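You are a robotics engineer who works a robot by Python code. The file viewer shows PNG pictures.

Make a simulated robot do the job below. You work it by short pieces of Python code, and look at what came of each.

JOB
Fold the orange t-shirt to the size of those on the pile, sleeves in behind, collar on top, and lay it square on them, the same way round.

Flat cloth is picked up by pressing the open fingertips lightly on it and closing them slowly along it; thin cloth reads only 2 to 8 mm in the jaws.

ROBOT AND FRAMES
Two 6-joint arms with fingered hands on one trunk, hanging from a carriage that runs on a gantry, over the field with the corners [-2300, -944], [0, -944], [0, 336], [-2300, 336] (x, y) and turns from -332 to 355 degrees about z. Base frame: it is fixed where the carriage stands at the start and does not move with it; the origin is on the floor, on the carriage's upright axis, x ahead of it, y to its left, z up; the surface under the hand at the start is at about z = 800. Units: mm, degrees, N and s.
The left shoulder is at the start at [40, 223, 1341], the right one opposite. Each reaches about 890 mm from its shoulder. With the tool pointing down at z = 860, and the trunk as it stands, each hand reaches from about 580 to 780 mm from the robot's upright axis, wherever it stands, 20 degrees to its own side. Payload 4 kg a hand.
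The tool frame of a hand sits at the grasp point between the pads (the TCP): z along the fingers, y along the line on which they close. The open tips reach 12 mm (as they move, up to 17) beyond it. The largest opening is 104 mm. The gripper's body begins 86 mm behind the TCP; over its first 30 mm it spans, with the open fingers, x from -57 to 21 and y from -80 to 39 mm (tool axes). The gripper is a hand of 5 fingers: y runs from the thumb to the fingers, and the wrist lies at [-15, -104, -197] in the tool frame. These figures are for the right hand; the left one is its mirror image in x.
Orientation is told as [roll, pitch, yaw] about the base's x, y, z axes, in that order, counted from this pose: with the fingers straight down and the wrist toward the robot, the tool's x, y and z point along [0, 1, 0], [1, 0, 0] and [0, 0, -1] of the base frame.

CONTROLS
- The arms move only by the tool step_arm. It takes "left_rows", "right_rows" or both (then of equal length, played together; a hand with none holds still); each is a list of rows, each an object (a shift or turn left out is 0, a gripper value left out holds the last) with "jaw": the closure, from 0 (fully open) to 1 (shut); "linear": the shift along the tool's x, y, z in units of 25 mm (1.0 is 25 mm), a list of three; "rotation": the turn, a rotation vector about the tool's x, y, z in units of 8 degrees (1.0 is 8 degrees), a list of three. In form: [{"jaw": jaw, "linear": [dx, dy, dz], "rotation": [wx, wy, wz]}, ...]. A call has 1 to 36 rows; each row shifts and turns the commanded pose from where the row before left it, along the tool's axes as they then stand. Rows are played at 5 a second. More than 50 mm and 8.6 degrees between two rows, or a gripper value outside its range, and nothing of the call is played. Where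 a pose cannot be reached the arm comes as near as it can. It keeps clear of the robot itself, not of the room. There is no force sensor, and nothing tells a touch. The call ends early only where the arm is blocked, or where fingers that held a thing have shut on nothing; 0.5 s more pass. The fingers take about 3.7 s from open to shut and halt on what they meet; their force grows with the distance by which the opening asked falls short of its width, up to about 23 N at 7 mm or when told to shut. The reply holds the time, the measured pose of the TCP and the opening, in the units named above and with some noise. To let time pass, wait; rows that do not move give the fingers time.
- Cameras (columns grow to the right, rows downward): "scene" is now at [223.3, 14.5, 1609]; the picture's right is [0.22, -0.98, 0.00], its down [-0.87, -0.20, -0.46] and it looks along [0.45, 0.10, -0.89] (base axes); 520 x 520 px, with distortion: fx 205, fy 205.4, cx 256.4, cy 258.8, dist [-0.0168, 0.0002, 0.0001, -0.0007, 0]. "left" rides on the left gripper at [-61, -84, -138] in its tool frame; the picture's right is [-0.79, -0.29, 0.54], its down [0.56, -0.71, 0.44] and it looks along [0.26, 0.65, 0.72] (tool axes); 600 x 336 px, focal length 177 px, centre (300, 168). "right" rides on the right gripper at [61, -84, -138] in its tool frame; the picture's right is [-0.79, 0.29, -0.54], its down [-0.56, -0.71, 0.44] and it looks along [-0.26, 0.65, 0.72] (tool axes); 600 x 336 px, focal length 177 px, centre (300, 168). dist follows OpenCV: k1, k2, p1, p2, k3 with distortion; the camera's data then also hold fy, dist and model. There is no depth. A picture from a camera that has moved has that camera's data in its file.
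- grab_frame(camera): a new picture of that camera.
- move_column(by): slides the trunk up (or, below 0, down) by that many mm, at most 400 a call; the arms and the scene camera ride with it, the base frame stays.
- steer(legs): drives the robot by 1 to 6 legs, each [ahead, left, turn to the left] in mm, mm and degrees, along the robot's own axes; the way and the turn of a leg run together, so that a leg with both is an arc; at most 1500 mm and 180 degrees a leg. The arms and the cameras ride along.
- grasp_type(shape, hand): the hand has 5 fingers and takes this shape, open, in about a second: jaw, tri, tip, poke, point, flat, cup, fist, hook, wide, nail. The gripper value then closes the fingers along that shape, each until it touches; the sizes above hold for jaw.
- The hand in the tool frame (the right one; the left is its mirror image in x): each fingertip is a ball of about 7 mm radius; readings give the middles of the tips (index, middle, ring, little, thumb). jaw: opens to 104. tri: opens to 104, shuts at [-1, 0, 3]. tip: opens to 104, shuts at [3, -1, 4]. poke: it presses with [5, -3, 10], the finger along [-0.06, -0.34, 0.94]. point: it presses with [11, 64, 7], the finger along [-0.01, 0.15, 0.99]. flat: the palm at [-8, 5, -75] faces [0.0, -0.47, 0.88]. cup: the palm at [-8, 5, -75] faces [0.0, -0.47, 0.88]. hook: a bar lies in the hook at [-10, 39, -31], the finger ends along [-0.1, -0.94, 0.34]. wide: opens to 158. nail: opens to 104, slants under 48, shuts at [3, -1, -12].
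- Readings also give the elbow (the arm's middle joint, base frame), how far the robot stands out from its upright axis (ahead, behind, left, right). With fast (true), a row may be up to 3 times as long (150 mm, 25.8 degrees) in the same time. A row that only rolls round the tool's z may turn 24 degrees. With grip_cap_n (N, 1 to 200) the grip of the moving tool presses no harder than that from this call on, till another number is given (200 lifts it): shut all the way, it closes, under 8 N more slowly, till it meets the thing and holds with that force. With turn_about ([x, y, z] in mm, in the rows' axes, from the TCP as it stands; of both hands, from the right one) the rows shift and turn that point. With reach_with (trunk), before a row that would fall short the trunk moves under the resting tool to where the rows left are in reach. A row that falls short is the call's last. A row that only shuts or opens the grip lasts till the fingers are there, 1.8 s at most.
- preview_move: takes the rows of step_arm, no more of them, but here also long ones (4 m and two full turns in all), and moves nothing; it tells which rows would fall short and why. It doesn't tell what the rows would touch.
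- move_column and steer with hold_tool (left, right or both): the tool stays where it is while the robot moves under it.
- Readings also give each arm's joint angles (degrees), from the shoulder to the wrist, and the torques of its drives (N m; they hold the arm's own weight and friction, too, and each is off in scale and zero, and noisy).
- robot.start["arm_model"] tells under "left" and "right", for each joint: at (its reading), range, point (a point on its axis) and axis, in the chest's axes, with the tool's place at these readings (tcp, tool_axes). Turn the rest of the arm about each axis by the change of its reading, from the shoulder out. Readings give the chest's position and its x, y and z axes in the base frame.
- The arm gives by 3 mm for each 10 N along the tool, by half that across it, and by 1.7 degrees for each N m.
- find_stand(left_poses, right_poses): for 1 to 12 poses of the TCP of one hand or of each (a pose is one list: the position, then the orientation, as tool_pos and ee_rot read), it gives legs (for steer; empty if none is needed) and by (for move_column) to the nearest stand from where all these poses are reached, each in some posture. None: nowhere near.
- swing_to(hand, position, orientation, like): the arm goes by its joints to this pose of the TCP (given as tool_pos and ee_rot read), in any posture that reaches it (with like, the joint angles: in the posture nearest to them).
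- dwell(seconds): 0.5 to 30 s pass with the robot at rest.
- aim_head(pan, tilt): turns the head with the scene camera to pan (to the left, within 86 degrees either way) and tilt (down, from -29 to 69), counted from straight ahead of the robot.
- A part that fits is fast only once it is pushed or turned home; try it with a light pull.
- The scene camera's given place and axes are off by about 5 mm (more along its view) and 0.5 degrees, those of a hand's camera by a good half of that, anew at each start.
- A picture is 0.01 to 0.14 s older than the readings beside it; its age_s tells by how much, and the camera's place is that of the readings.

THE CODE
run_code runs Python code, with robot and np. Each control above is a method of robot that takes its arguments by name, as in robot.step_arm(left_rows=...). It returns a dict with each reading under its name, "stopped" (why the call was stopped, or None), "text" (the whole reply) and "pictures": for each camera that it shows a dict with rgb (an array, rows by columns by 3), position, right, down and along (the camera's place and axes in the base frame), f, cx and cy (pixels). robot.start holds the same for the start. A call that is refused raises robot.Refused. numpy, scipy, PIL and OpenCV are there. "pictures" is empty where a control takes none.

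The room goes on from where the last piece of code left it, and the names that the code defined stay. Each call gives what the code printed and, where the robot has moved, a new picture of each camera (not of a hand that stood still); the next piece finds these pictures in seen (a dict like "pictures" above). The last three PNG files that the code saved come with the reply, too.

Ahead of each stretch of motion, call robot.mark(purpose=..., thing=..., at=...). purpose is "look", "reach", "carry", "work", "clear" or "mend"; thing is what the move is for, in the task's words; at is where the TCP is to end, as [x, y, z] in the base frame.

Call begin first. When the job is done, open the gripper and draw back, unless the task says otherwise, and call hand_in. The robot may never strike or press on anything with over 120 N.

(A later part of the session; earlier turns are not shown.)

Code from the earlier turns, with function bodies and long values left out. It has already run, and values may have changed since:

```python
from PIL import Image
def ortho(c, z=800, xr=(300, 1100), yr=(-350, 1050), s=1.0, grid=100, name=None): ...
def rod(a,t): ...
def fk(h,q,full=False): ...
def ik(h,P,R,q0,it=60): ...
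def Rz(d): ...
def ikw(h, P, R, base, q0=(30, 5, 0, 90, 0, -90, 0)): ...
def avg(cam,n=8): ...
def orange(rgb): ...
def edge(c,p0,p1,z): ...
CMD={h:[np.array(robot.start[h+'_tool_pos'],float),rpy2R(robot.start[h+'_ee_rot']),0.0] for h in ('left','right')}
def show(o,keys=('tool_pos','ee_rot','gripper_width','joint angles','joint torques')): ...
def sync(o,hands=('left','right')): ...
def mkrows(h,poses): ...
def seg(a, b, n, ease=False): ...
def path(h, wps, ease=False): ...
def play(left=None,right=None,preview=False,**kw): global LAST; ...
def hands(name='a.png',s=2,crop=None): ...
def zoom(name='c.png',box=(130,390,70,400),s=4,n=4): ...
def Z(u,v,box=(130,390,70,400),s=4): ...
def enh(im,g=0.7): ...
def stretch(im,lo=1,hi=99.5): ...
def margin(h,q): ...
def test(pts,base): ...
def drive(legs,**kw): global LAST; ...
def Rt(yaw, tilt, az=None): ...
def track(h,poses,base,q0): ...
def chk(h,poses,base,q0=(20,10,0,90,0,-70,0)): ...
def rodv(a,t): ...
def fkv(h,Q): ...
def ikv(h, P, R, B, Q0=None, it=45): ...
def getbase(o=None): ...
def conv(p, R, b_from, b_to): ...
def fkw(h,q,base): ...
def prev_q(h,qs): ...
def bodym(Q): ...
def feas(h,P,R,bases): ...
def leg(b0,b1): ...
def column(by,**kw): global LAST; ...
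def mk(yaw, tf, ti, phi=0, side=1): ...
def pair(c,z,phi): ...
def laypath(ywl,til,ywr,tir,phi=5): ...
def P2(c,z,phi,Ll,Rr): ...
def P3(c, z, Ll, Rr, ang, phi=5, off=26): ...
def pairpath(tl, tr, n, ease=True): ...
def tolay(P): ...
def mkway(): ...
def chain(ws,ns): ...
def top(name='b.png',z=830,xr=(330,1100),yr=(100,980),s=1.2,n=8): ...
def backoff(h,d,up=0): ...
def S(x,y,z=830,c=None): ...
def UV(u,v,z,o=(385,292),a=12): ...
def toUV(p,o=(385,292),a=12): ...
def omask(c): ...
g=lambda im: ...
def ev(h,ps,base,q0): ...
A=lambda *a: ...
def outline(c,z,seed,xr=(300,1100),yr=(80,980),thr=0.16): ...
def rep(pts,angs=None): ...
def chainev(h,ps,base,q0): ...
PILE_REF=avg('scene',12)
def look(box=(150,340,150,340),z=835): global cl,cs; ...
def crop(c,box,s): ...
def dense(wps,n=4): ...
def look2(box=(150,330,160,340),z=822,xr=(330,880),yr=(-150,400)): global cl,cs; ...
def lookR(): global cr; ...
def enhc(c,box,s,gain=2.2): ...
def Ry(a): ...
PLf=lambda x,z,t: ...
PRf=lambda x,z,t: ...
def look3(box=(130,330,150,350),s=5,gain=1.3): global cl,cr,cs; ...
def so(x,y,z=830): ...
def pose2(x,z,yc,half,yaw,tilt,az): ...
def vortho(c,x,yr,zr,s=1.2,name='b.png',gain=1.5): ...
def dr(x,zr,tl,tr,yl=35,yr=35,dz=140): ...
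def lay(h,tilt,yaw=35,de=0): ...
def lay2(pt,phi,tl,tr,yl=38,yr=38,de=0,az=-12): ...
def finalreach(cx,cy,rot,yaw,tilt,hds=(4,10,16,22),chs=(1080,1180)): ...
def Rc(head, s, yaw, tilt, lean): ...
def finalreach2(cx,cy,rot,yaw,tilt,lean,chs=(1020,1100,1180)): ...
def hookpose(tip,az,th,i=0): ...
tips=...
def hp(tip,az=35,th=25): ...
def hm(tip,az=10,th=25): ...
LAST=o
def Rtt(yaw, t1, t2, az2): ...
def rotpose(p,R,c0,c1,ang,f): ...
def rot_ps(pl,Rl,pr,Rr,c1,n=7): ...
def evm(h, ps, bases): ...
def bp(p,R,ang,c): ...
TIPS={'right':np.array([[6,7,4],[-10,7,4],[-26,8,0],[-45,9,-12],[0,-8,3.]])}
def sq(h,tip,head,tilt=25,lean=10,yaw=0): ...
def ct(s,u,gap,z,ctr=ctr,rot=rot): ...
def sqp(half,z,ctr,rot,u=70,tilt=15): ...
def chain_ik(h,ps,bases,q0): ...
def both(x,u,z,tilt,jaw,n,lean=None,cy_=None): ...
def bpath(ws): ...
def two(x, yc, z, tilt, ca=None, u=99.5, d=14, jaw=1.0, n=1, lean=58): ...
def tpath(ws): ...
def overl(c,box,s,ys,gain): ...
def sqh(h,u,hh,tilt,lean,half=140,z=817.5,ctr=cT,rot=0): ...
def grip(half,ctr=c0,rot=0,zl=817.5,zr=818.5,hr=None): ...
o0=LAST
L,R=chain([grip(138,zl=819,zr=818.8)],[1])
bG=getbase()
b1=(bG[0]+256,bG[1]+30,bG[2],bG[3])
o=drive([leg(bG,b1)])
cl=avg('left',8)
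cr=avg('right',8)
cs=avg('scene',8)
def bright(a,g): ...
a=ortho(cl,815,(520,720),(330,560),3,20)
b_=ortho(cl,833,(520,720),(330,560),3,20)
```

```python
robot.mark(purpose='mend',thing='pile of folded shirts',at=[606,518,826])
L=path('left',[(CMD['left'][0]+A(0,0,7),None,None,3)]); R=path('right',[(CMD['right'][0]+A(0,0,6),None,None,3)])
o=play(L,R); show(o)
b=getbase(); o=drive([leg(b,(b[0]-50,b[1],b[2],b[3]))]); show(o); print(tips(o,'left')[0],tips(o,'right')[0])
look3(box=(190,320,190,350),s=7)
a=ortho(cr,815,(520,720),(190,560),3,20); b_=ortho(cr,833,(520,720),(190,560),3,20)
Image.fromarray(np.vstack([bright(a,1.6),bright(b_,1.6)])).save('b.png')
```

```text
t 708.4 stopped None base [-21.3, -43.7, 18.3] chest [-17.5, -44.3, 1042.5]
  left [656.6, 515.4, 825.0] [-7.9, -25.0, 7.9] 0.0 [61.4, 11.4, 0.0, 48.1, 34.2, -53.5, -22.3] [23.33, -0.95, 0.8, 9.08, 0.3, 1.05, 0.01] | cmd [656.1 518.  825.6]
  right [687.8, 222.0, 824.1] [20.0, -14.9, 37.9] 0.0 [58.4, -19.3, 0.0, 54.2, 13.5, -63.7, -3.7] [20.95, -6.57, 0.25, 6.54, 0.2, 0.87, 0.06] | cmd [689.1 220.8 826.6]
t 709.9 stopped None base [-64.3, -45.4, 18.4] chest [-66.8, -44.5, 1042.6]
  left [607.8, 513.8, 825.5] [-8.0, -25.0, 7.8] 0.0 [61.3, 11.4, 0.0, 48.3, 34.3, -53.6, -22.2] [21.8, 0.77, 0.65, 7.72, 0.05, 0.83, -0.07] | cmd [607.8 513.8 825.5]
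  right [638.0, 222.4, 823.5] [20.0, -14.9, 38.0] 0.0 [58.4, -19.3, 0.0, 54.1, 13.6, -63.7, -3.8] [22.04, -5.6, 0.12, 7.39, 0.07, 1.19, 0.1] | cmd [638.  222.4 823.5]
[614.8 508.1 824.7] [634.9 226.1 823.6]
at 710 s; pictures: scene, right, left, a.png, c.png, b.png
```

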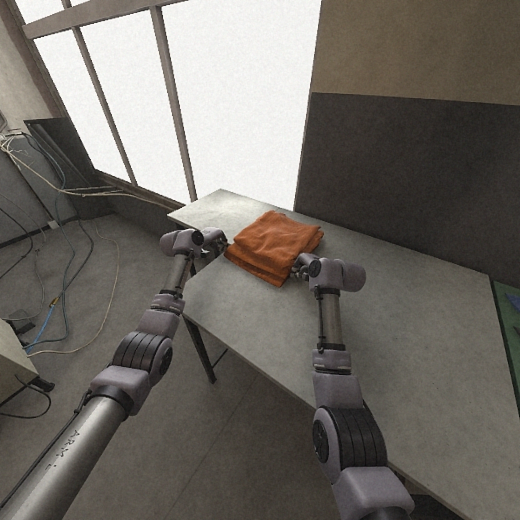

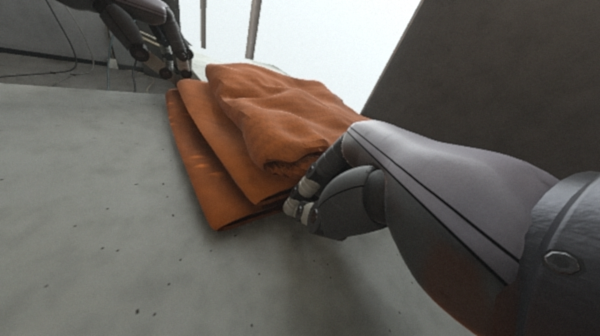

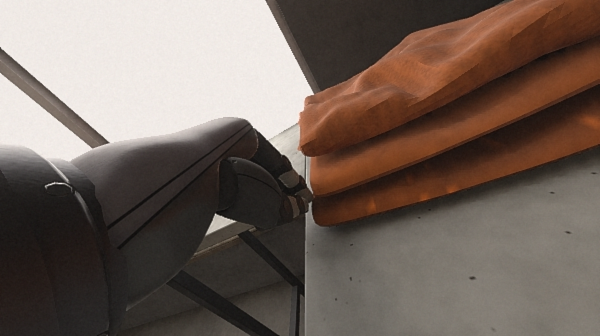

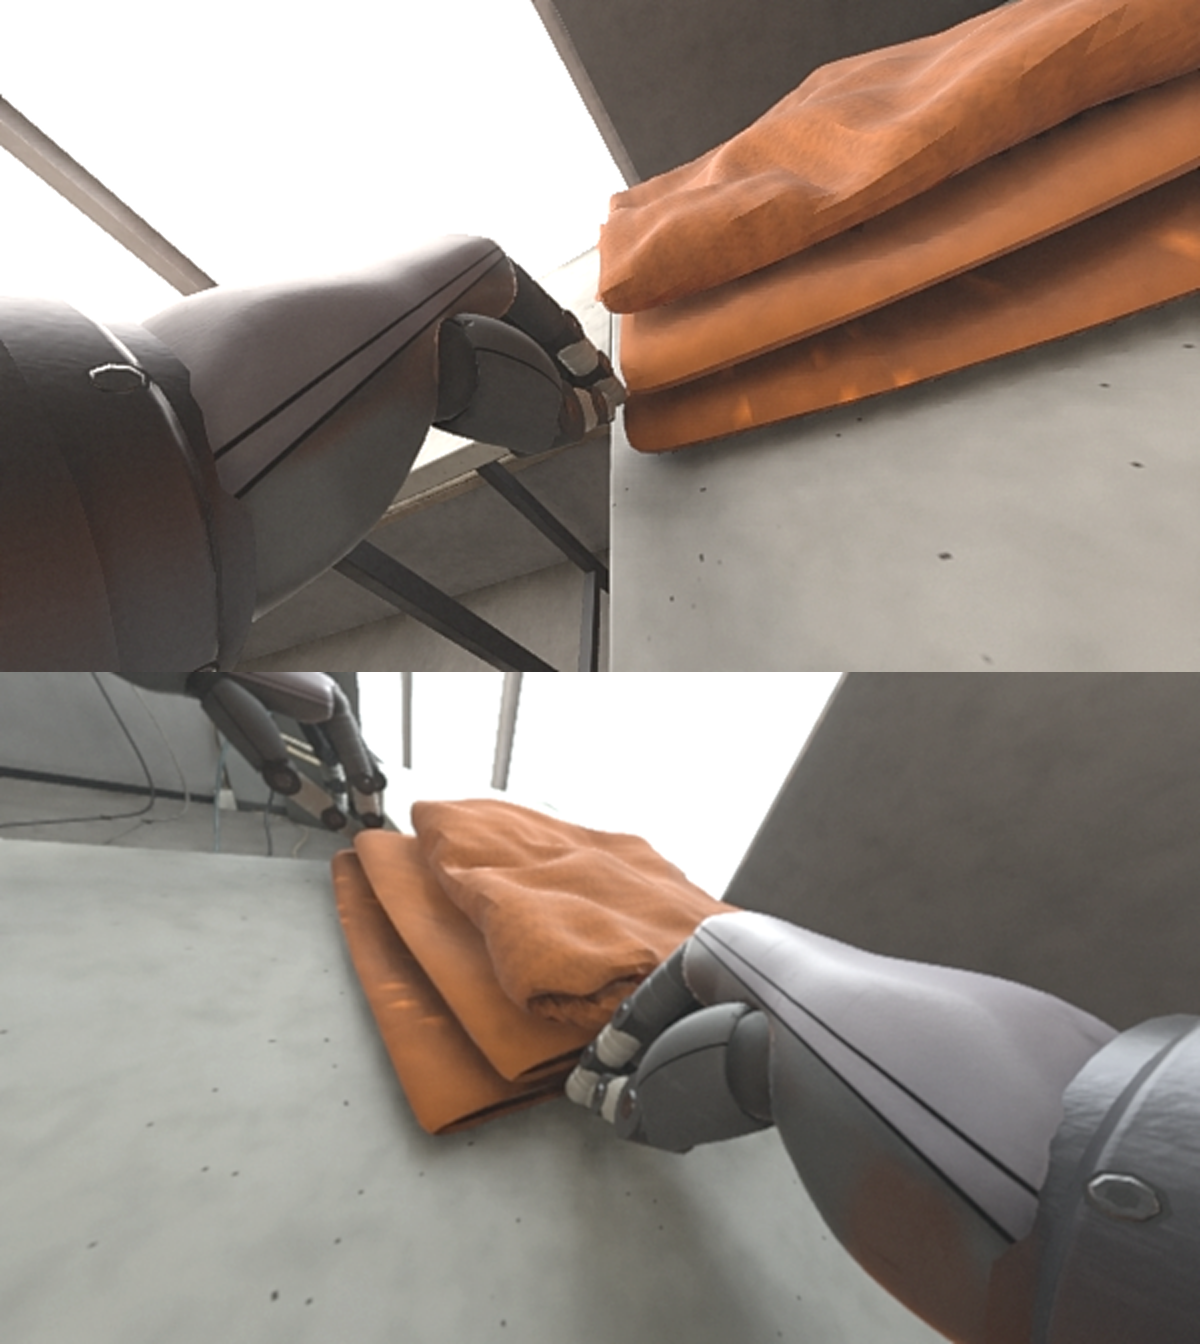

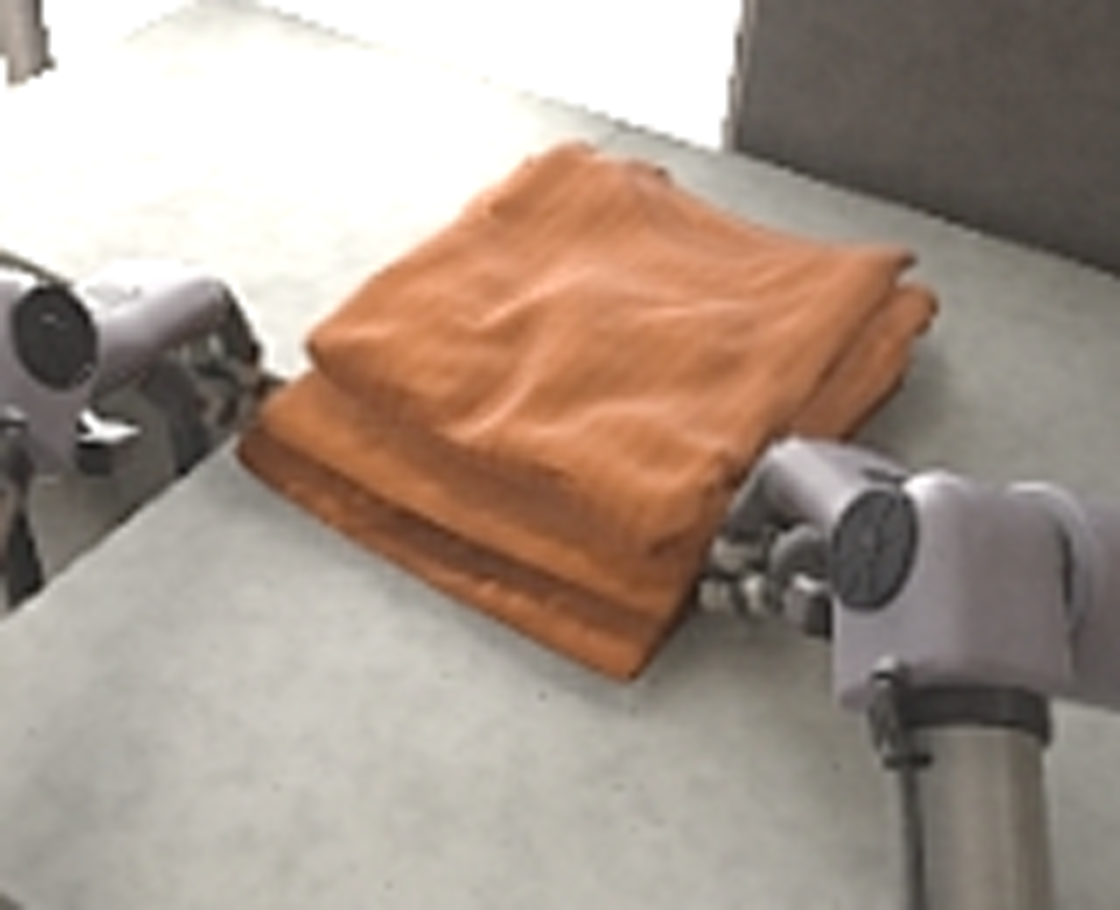

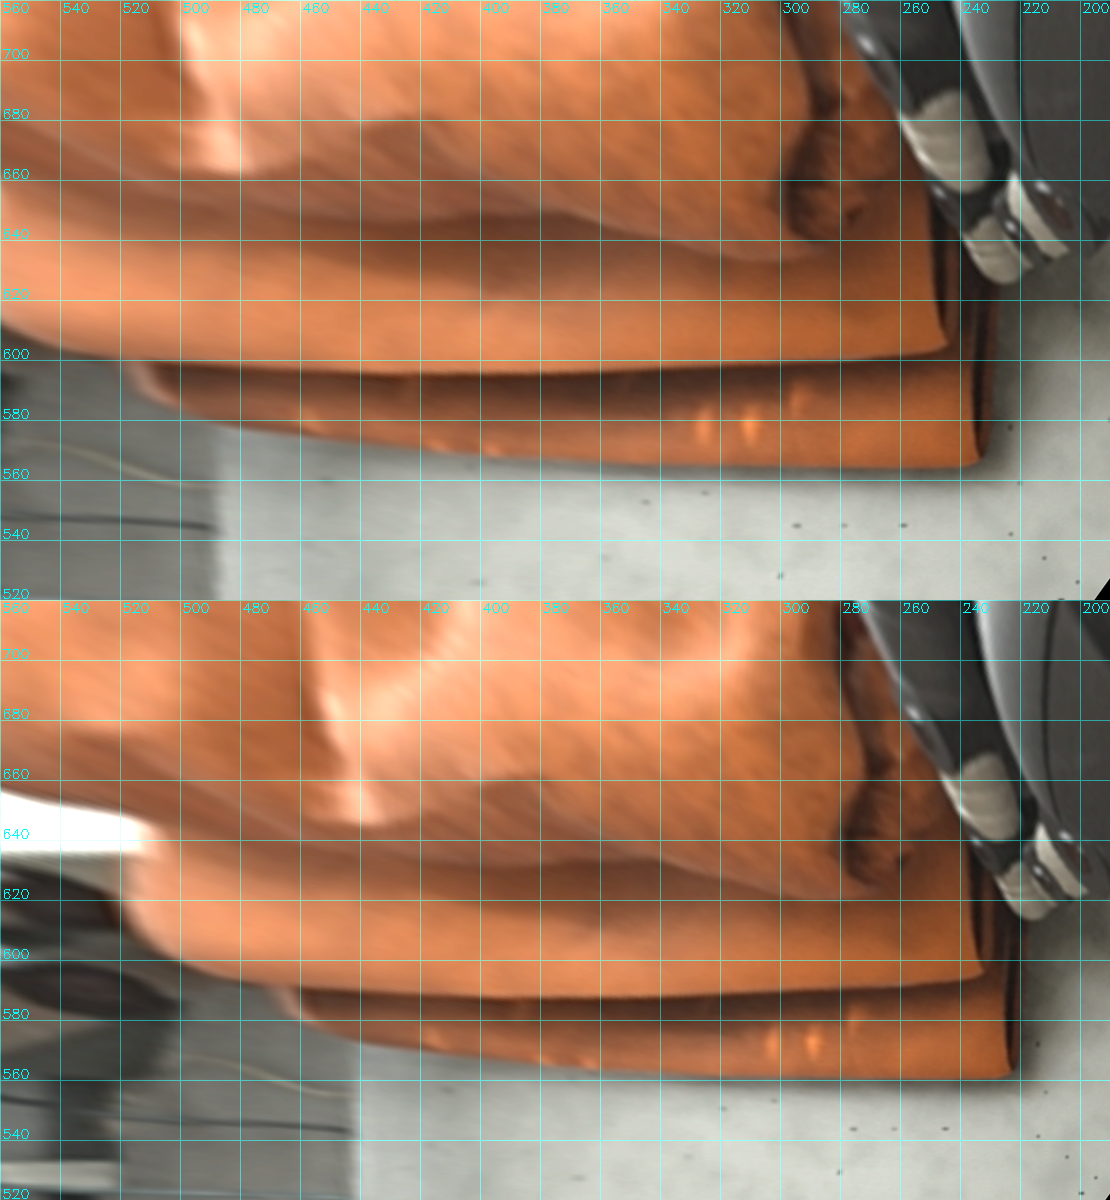

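```python
L=path('left',[(CMD['left'][0]+A(0,-4,0),None,None,2)]); R=path('right',[(CMD['right'][0]+A(0,3,0),None,None,2)])
o=play(L,R); show(o); print(tips(o,'left')[0],tips(o,'right')[0])
b=getbase(); o=drive([leg(b,(b[0]-23,b[1],b[2],b[3]))]); show(o); print(tips(o,'left')[0],tips(o,'right')[0])
look3(box=(190,320,190,350),s=7)
a=ortho(cr,812,(520,720),(190,560),3,20); b_=ortho(cr,830,(520,720),(190,560),3,20)
Image.fromarray(np.vstack([bright(a,1.6),bright(b_,1.6)])).save('b.png')
```

```text
t 713.4 stopped None base [-64.5, -45.3, 18.4] chest [-66.8, -44.5, 1042.5]
  left [607.8, 511.4, 825.8] [-8.0, -25.0, 7.9] 0.0 [60.9, 11.1, 0.0, 49.2, 33.7, -53.9, -21.6] [21.65, -1.73, 1.06, 8.35, 0.39, 0.63, 0.06] | cmd [607.8 509.8 825.5]
  right [638.5, 223.7, 823.5] [19.9, -14.9, 38.0] 0.0 [58.6, -19.4, 0.0, 53.6, 13.5, -63.4, -3.8] [21.94, -6.95, 0.3, 7.18, 0.3, 1.22, 0.15] | cmd [638.  225.4 823.5]
[614.9 505.7 825. ] [634.7 227.7 823.2]
t 714.8 stopped None base [-87.4, -45.8, 18.2] chest [-89.5, -45.3, 1042.5]
  left [585.5, 509.4, 825.9] [-8.0, -25.0, 7.9] 0.0 [60.9, 11.0, 0.0, 49.2, 33.7, -53.9, -21.6] [22.25, -0.14, 0.63, 8.3, 0.01, 0.84, -0.06] | cmd [585.5 509.4 825.9]
  right [615.2, 223.9, 823.7] [20.0, -15.0, 38.1] 0.0 [58.6, -19.5, 0.0, 53.6, 13.5, -63.3, -3.8] [21.03, -5.69, 0.11, 7.51, -0.06, 1.14, 0.08] | cmd [615.2 223.9 823.7]
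[594.6 503.9 825.3] [611.4 227.9 823.4]
at 715 s; pictures: scene, right, left, a.png, c.png, b.png
```

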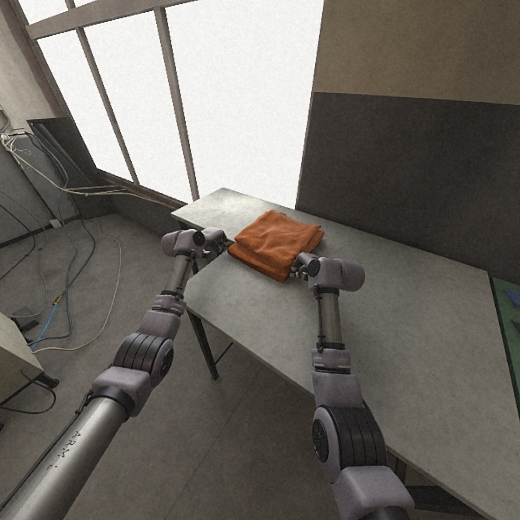

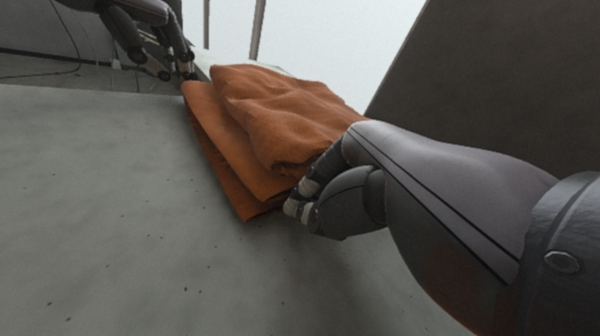

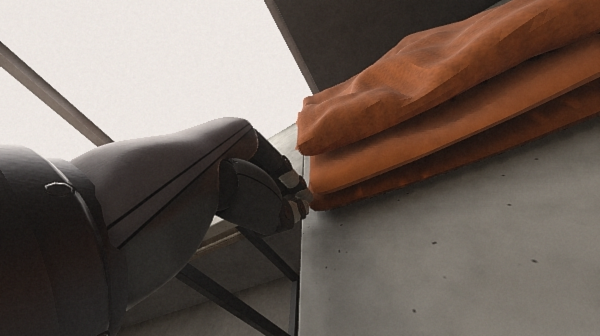

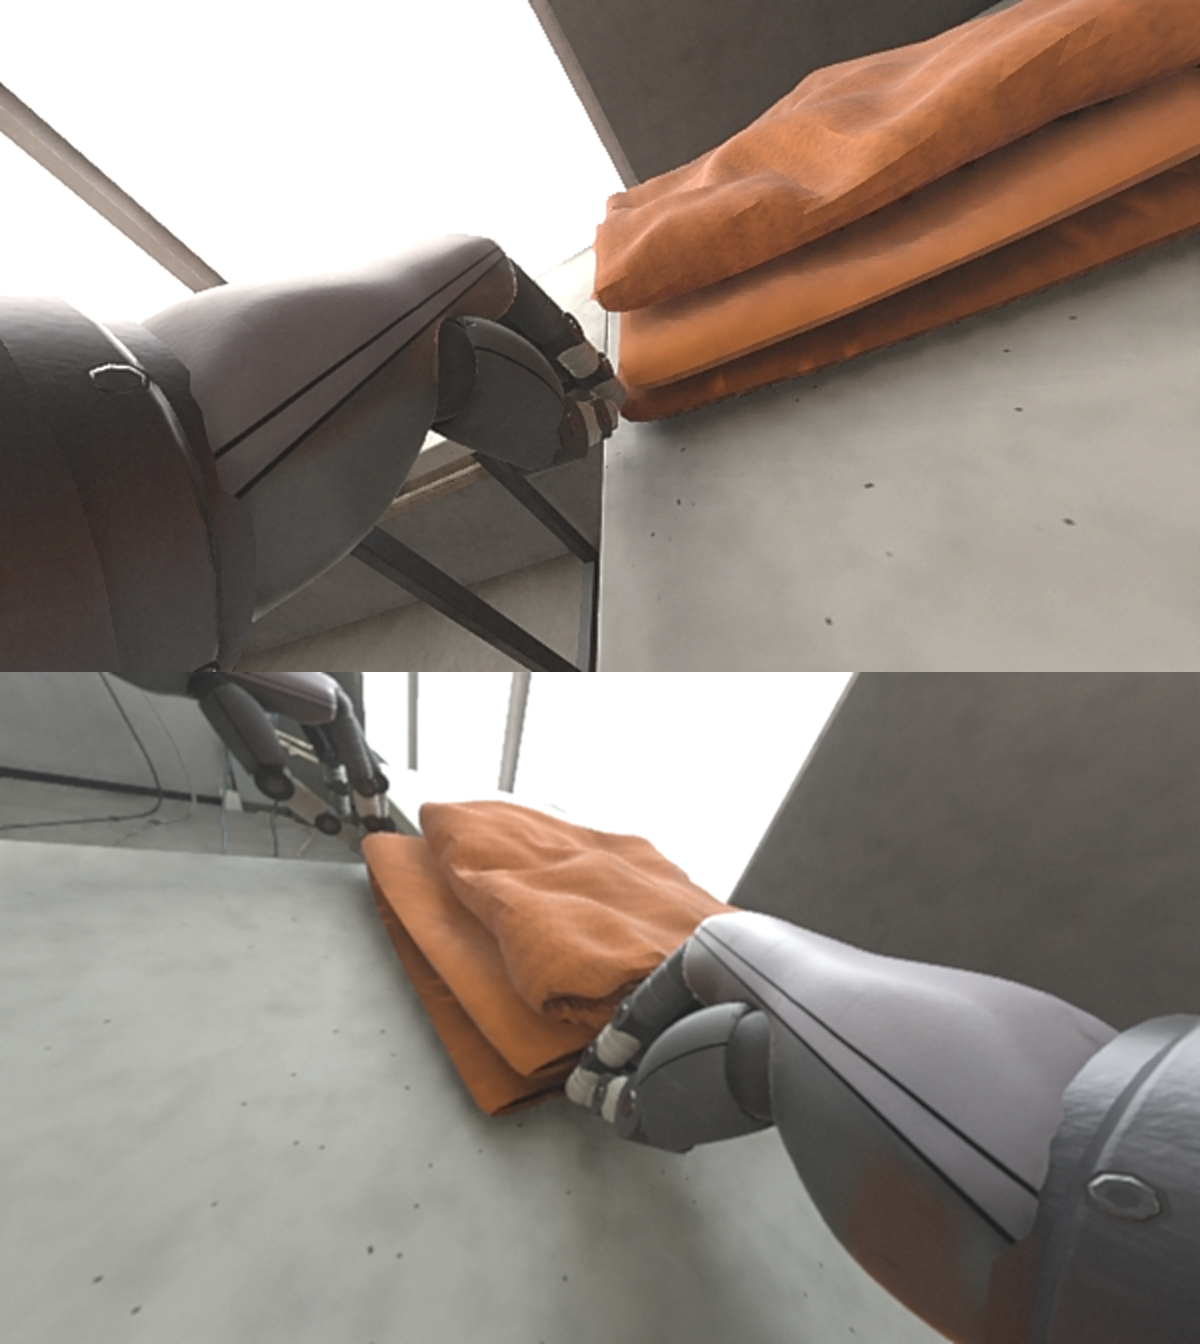

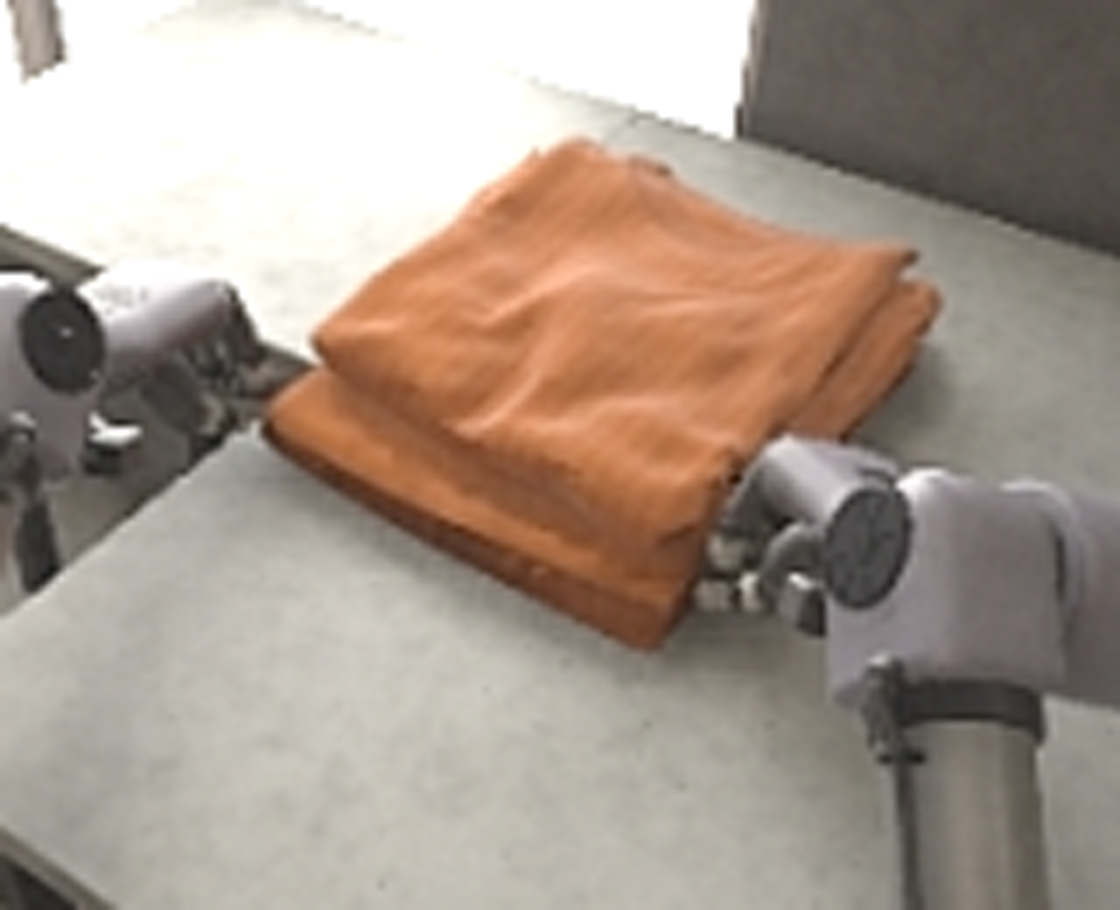

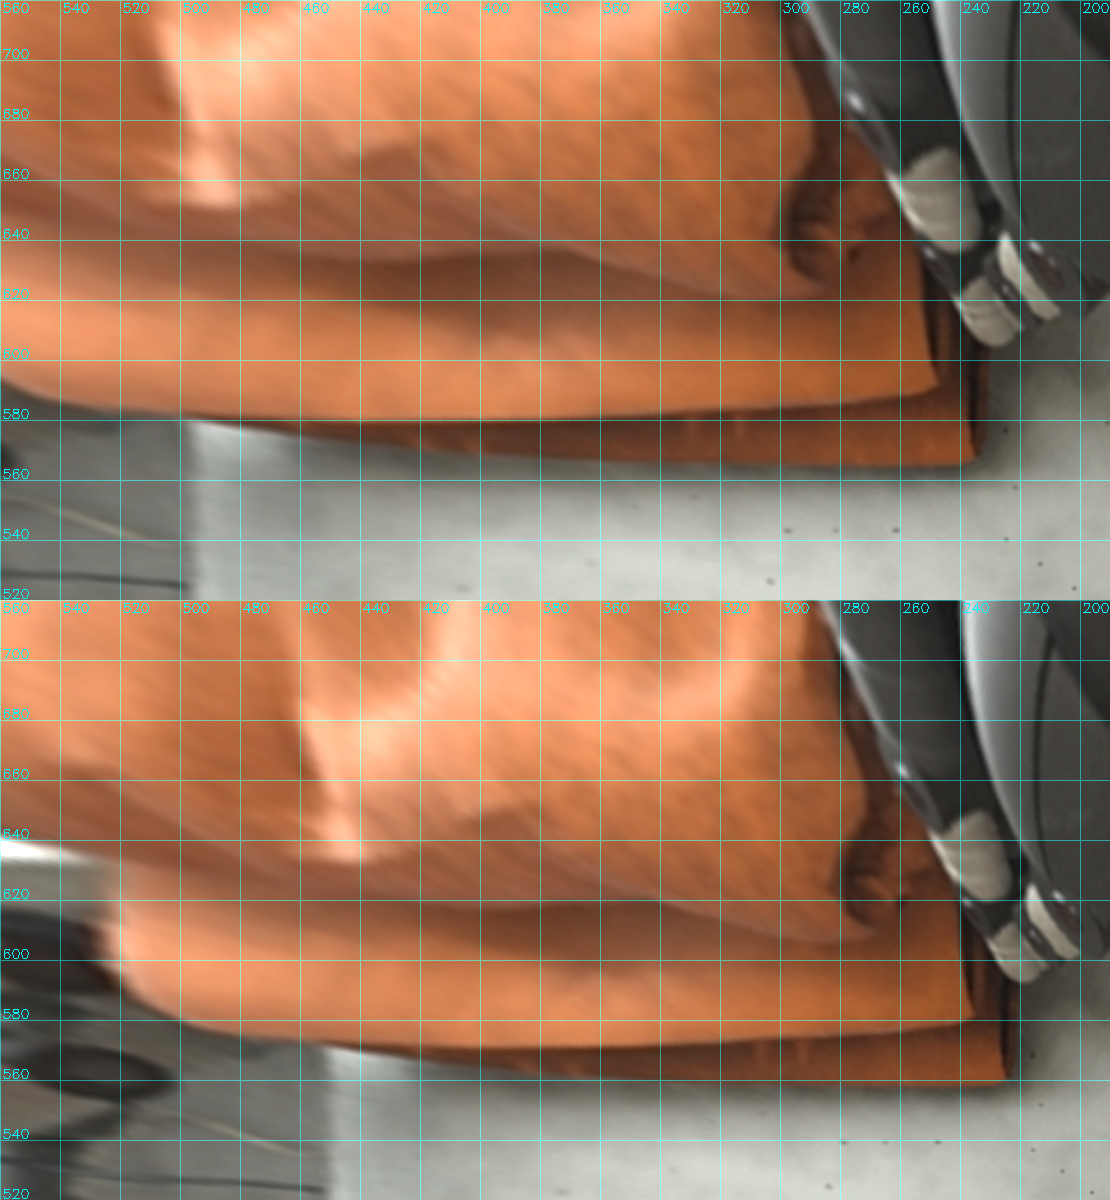

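```python
print(PILE_REF['position'])
a=ortho(PILE_REF,808,(620,1100),(560,990),1.6,50); b_=ortho(cs,812,(520,1000),(150,580),1.6,50)
Image.fromarray(np.hstack([a,b_])).save('a.png')
a=ortho(cl,812,(540,720),(400,540),4,20); b_=ortho(cl,830,(540,720),(400,540),4,20)
Image.fromarray(np.hstack([bright(a,1.6),bright(b_,1.6)])).save('b.png')
b=getbase()
for CLx,CRx in (((38,12,25,8),(75,38,15,13)),((36,14,25,8),(75,40,15,13)),((38,12,25,8),(80,42,12,12))):
  for h,c in (('left',CLx),('right',CRx)):
    p,R_=sqh(h,*c,z=814); print(h,c,(p+TIPS[h]@R_.T)[:,2].round(1),end=' ')
    now=[sqh(h,*c,half=hf,z=814,ctr=(569,368),rot=-3) for hf in (150,138)]
    end=[sqh(h,*c,half=138,z=814,ctr=(668,757),rot=-3)]
    print(evm(h,now,[b])[0].round(1),evm(h,end,[(-3,333,hd,1042) for hd in (16,17.5,19,20.5)])[0].ravel().round(1))
```

```text
[ 207.3  294.7 1518.1]
left (38, 12, 25, 8) [814.  812.  814.  822.8 807.8] [[27.  32.5]] [ 25.6  -2.2  -9.4 -15.7]
right (75, 38, 15, 13) [814.  810.5 811.1 818.5 809.8] [[2.9 2.2]] [0.9 2.1 3.4 4.7]
left (36, 14, 25, 8) [814.  812.  814.  822.8 807.8] [[32.9 32. ]] [ 32.2  24.9  -2.7 -10.5]
right (75, 40, 15, 13) [814.  810.5 811.1 818.5 809.8] [[3.6 2.9]] [1.6 2.8 4.  5.3]
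left (38, 12, 25, 8) [814.  812.  814.  822.8 807.8] [[27.  32.5]] [ 25.6  -2.2  -9.4 -15.7]
right (80, 42, 12, 12) [814.  810.7 811.5 819.4 810.6] [[4.5 3.9]] [-7.1  3.9  5.   6.2]
at 715 s; pictures: a.png, b.png
```

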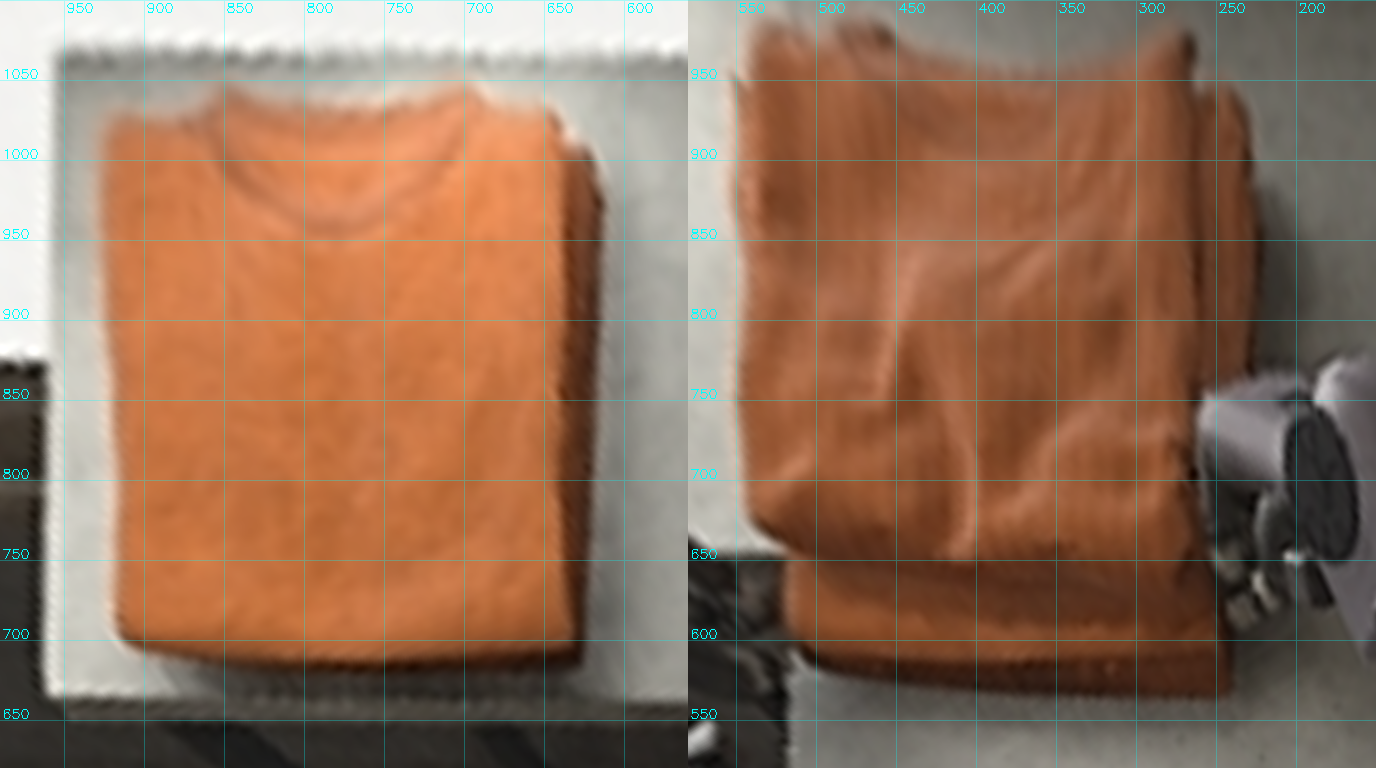

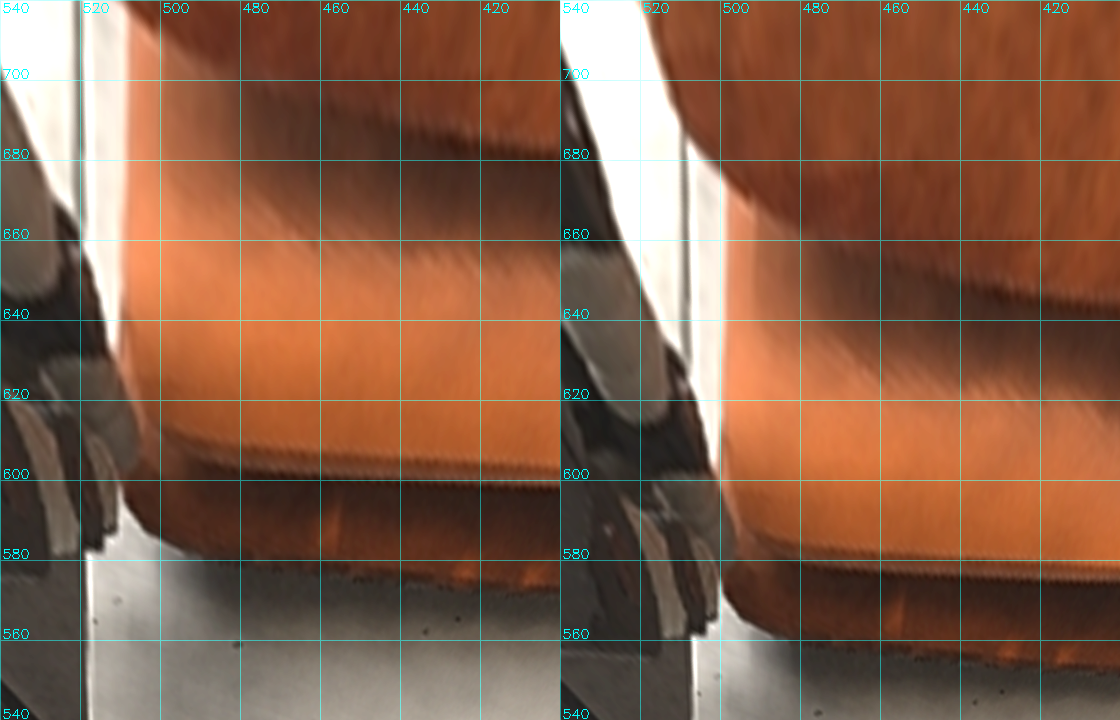

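```python
CL=(34,14,25,8); CR=(80,42,12,12); c1=(569,368); r1=-3
robot.mark(purpose='mend',thing='pile of folded shirts',at=[600,512,815])
pl=(CMD['left'][0]+A(0,13,0),CMD['left'][1]); pr=(CMD['right'][0]+A(2,-14,0),CMD['right'][1])
L,R=chain([(pl,pr),grip(156,c1,r1,zl=820,zr=820),grip(151,c1,r1,zl=815,zr=814.5)],[2,4,2])
t=play(L,R,preview=True); print(t[:30])
if 'fall short' not in t:
    o=play(L,R); show(o); print(tips(o,'left'),tips(o,'right')); o0=o
    look3(box=(190,320,190,350),s=7)
```

```text
every row is in reach
left fin
t 717.4 stopped None base [-87.4, -45.8, 18.2] chest [-89.8, -45.1, 1042.6]
  left [601.5, 522.3, 814.4] [-8.2, -24.9, 11.2] 0.0 [66.4, 10.1, 0.0, 36.3, 32.6, -46.3, -23.2] [23.82, 1.02, 0.67, 8.38, -0.14, 1.08, -0.09] | cmd [602.1 521.9 814.9]
  right [638.9, 203.3, 815.5] [12.0, -11.9, 38.8] 0.0 [63.3, -18.4, 0.0, 45.0, 8.1, -61.8, -5.4] [21.28, -3.89, 0.23, 7.46, -0.63, 0.83, 0.05] | cmd [639.5 203.2 815.7]
[[609.4 517.4 813.9]
 [606.6 533.2 810.5]
 [601.2 548.2 811.5]
 [594.8 567.  821.8]
 [600.1 523.  812.3]] [[638.  211.4 814.6]
 [650.1 201.2 810.3]
 [659.  187.4 810.6]
 [670.4 170.8 819.2]
 [638.9 199.7 813.3]]
at 717 s; pictures: scene, right, left, a.png, c.png
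```

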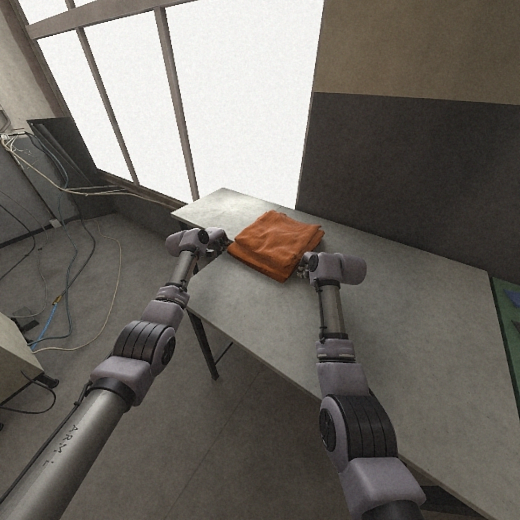

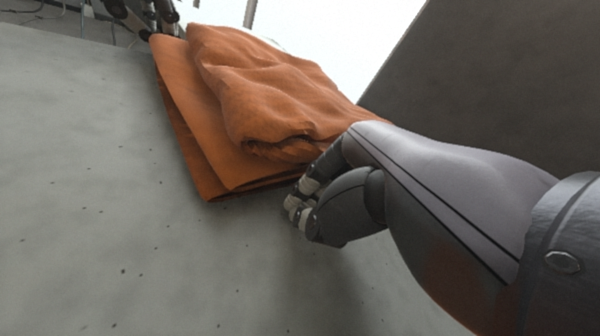

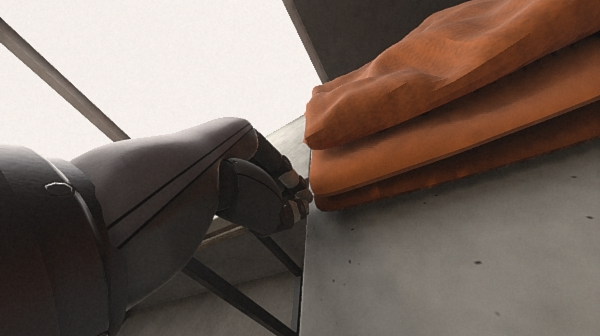

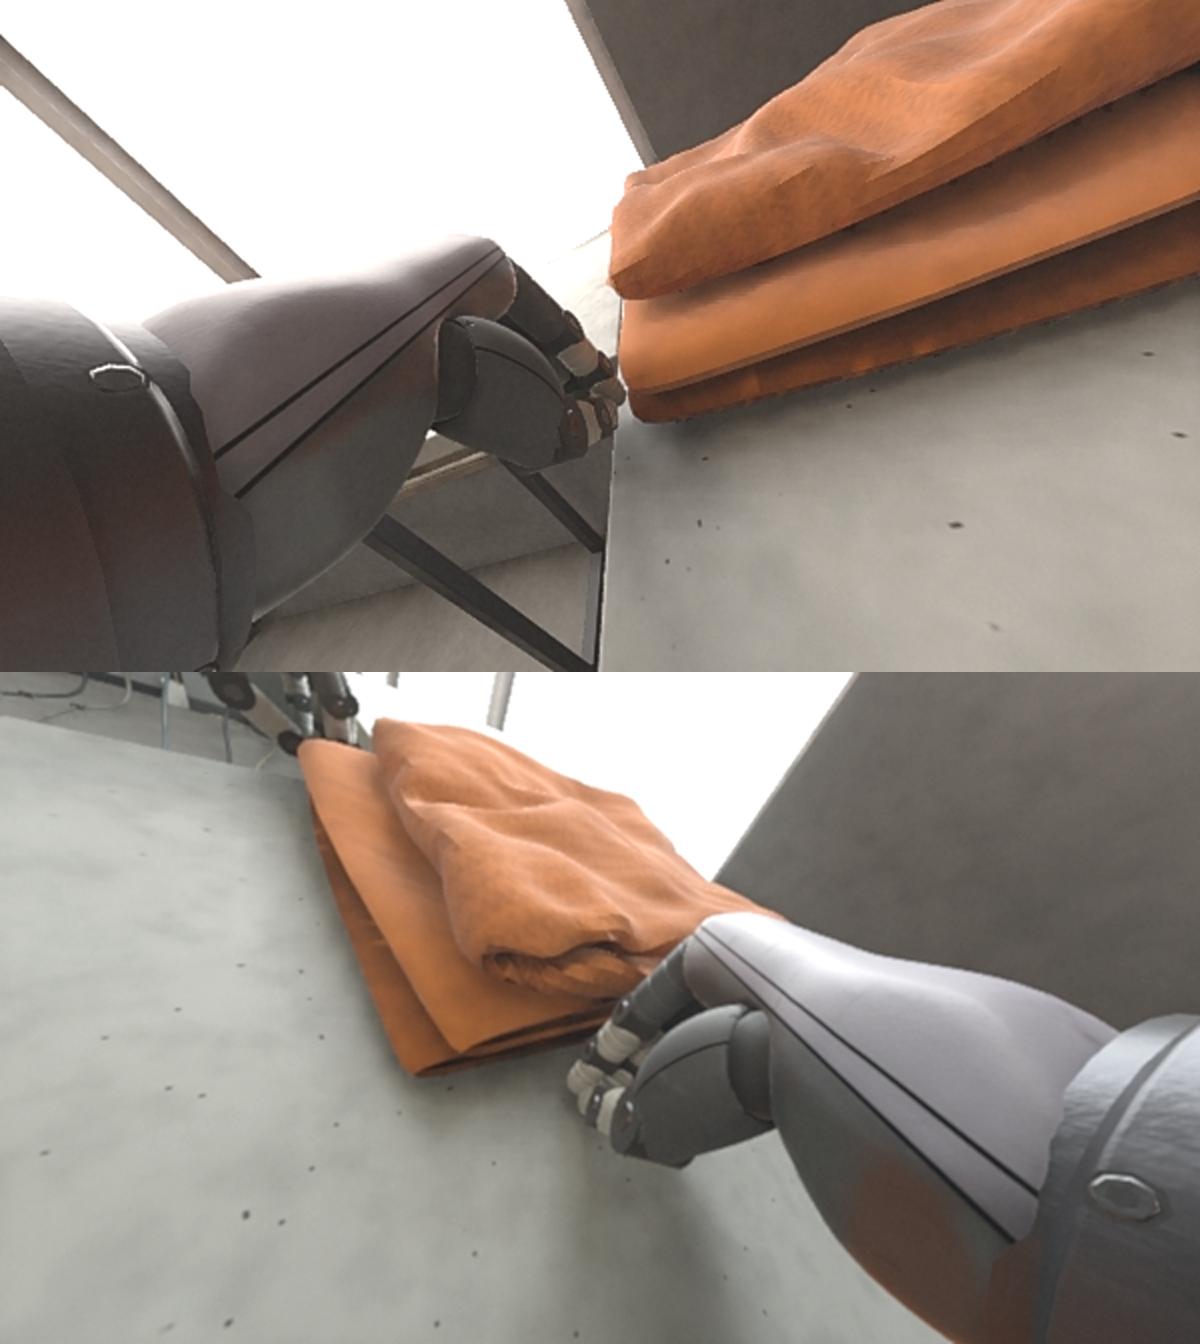

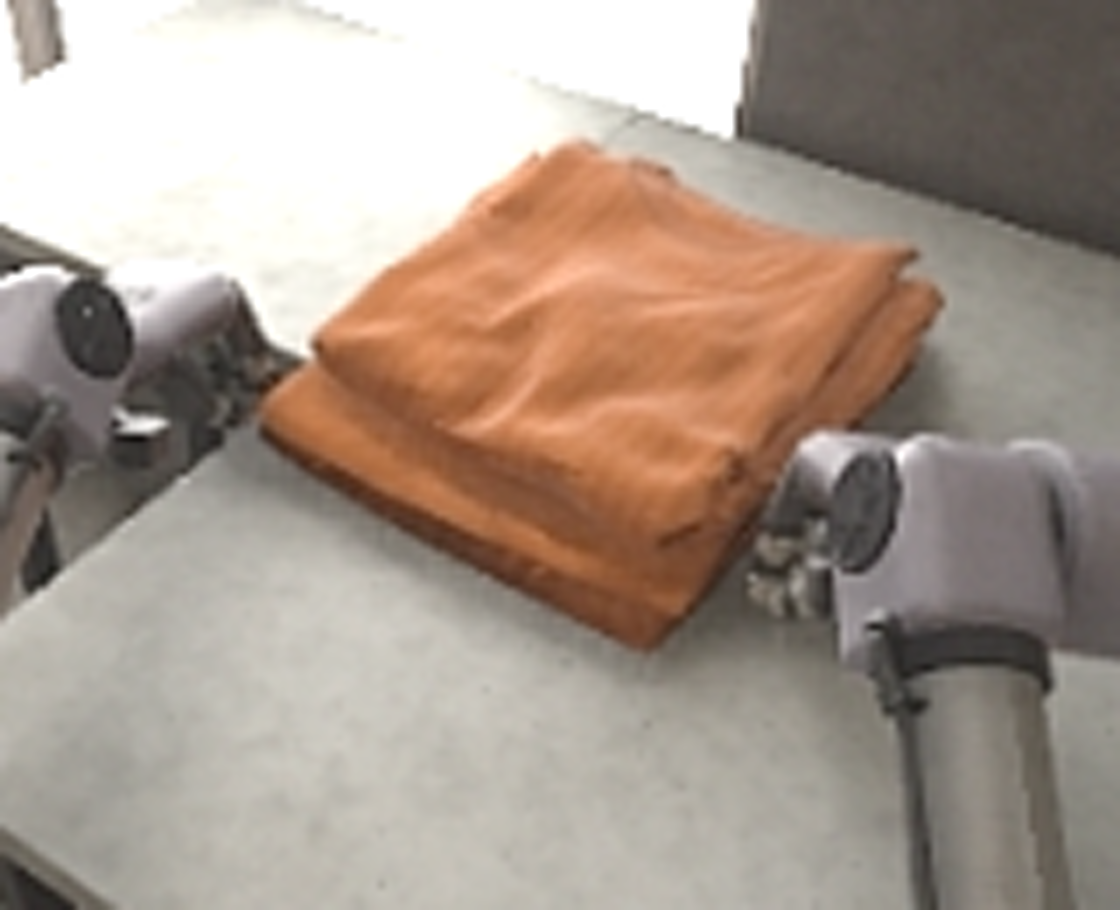

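```python
L,R=chain([grip(138,c1,r1,zl=815,zr=814.2,hr=134.5)],[6])
o=play(L,R); show(o); print(tips(o,'left'),tips(o,'right'))
for h in ('left','right'): print(h,A(*o[h+'_joint torques'])-A(*o0[h+'_joint torques']))
look3(box=(190,320,190,350),s=7)
```

```text
t 719.0 stopped None base [-87.4, -45.8, 18.2] chest [-89.7, -44.8, 1042.6]
  left [599.8, 513.9, 815.7] [-7.8, -25.1, 11.1] 0.0 [63.4, 9.4, 0.0, 42.0, 30.3, -48.0, -20.3] [22.92, -6.97, 0.54, 8.11, 1.26, 0.29, 0.15] | cmd [601.4 508.9 814.9]
  right [641.8, 216.9, 815.7] [11.9, -12.0, 38.7] 0.0 [66.1, -19.1, 0.0, 39.1, 7.8, -58.3, -4.6] [21.72, -9.5, 0.24, 6.58, 0.78, 1.07, 0.29] | cmd [640.3 219.6 815.4]
[[607.2 509.2 814.5]
 [604.8 524.8 812.8]
 [599.5 539.9 813. ]
 [593.  558.6 823.4]
 [597.  514.2 813.1]] [[637.4 219.9 814.9]
 [653.5 215.5 809.2]
 [658.7 198.  809.3]
 [670.  182.2 818.4]
 [646.1 215.1 815.6]]
left [-0.9 -8.  -0.1 -0.3  1.4 -0.8  0.2]
right [ 0.4 -5.6  0.  -0.9  1.4  0.2  0.2]
at 719 s; pictures: scene, right, left, a.png, c.png
```

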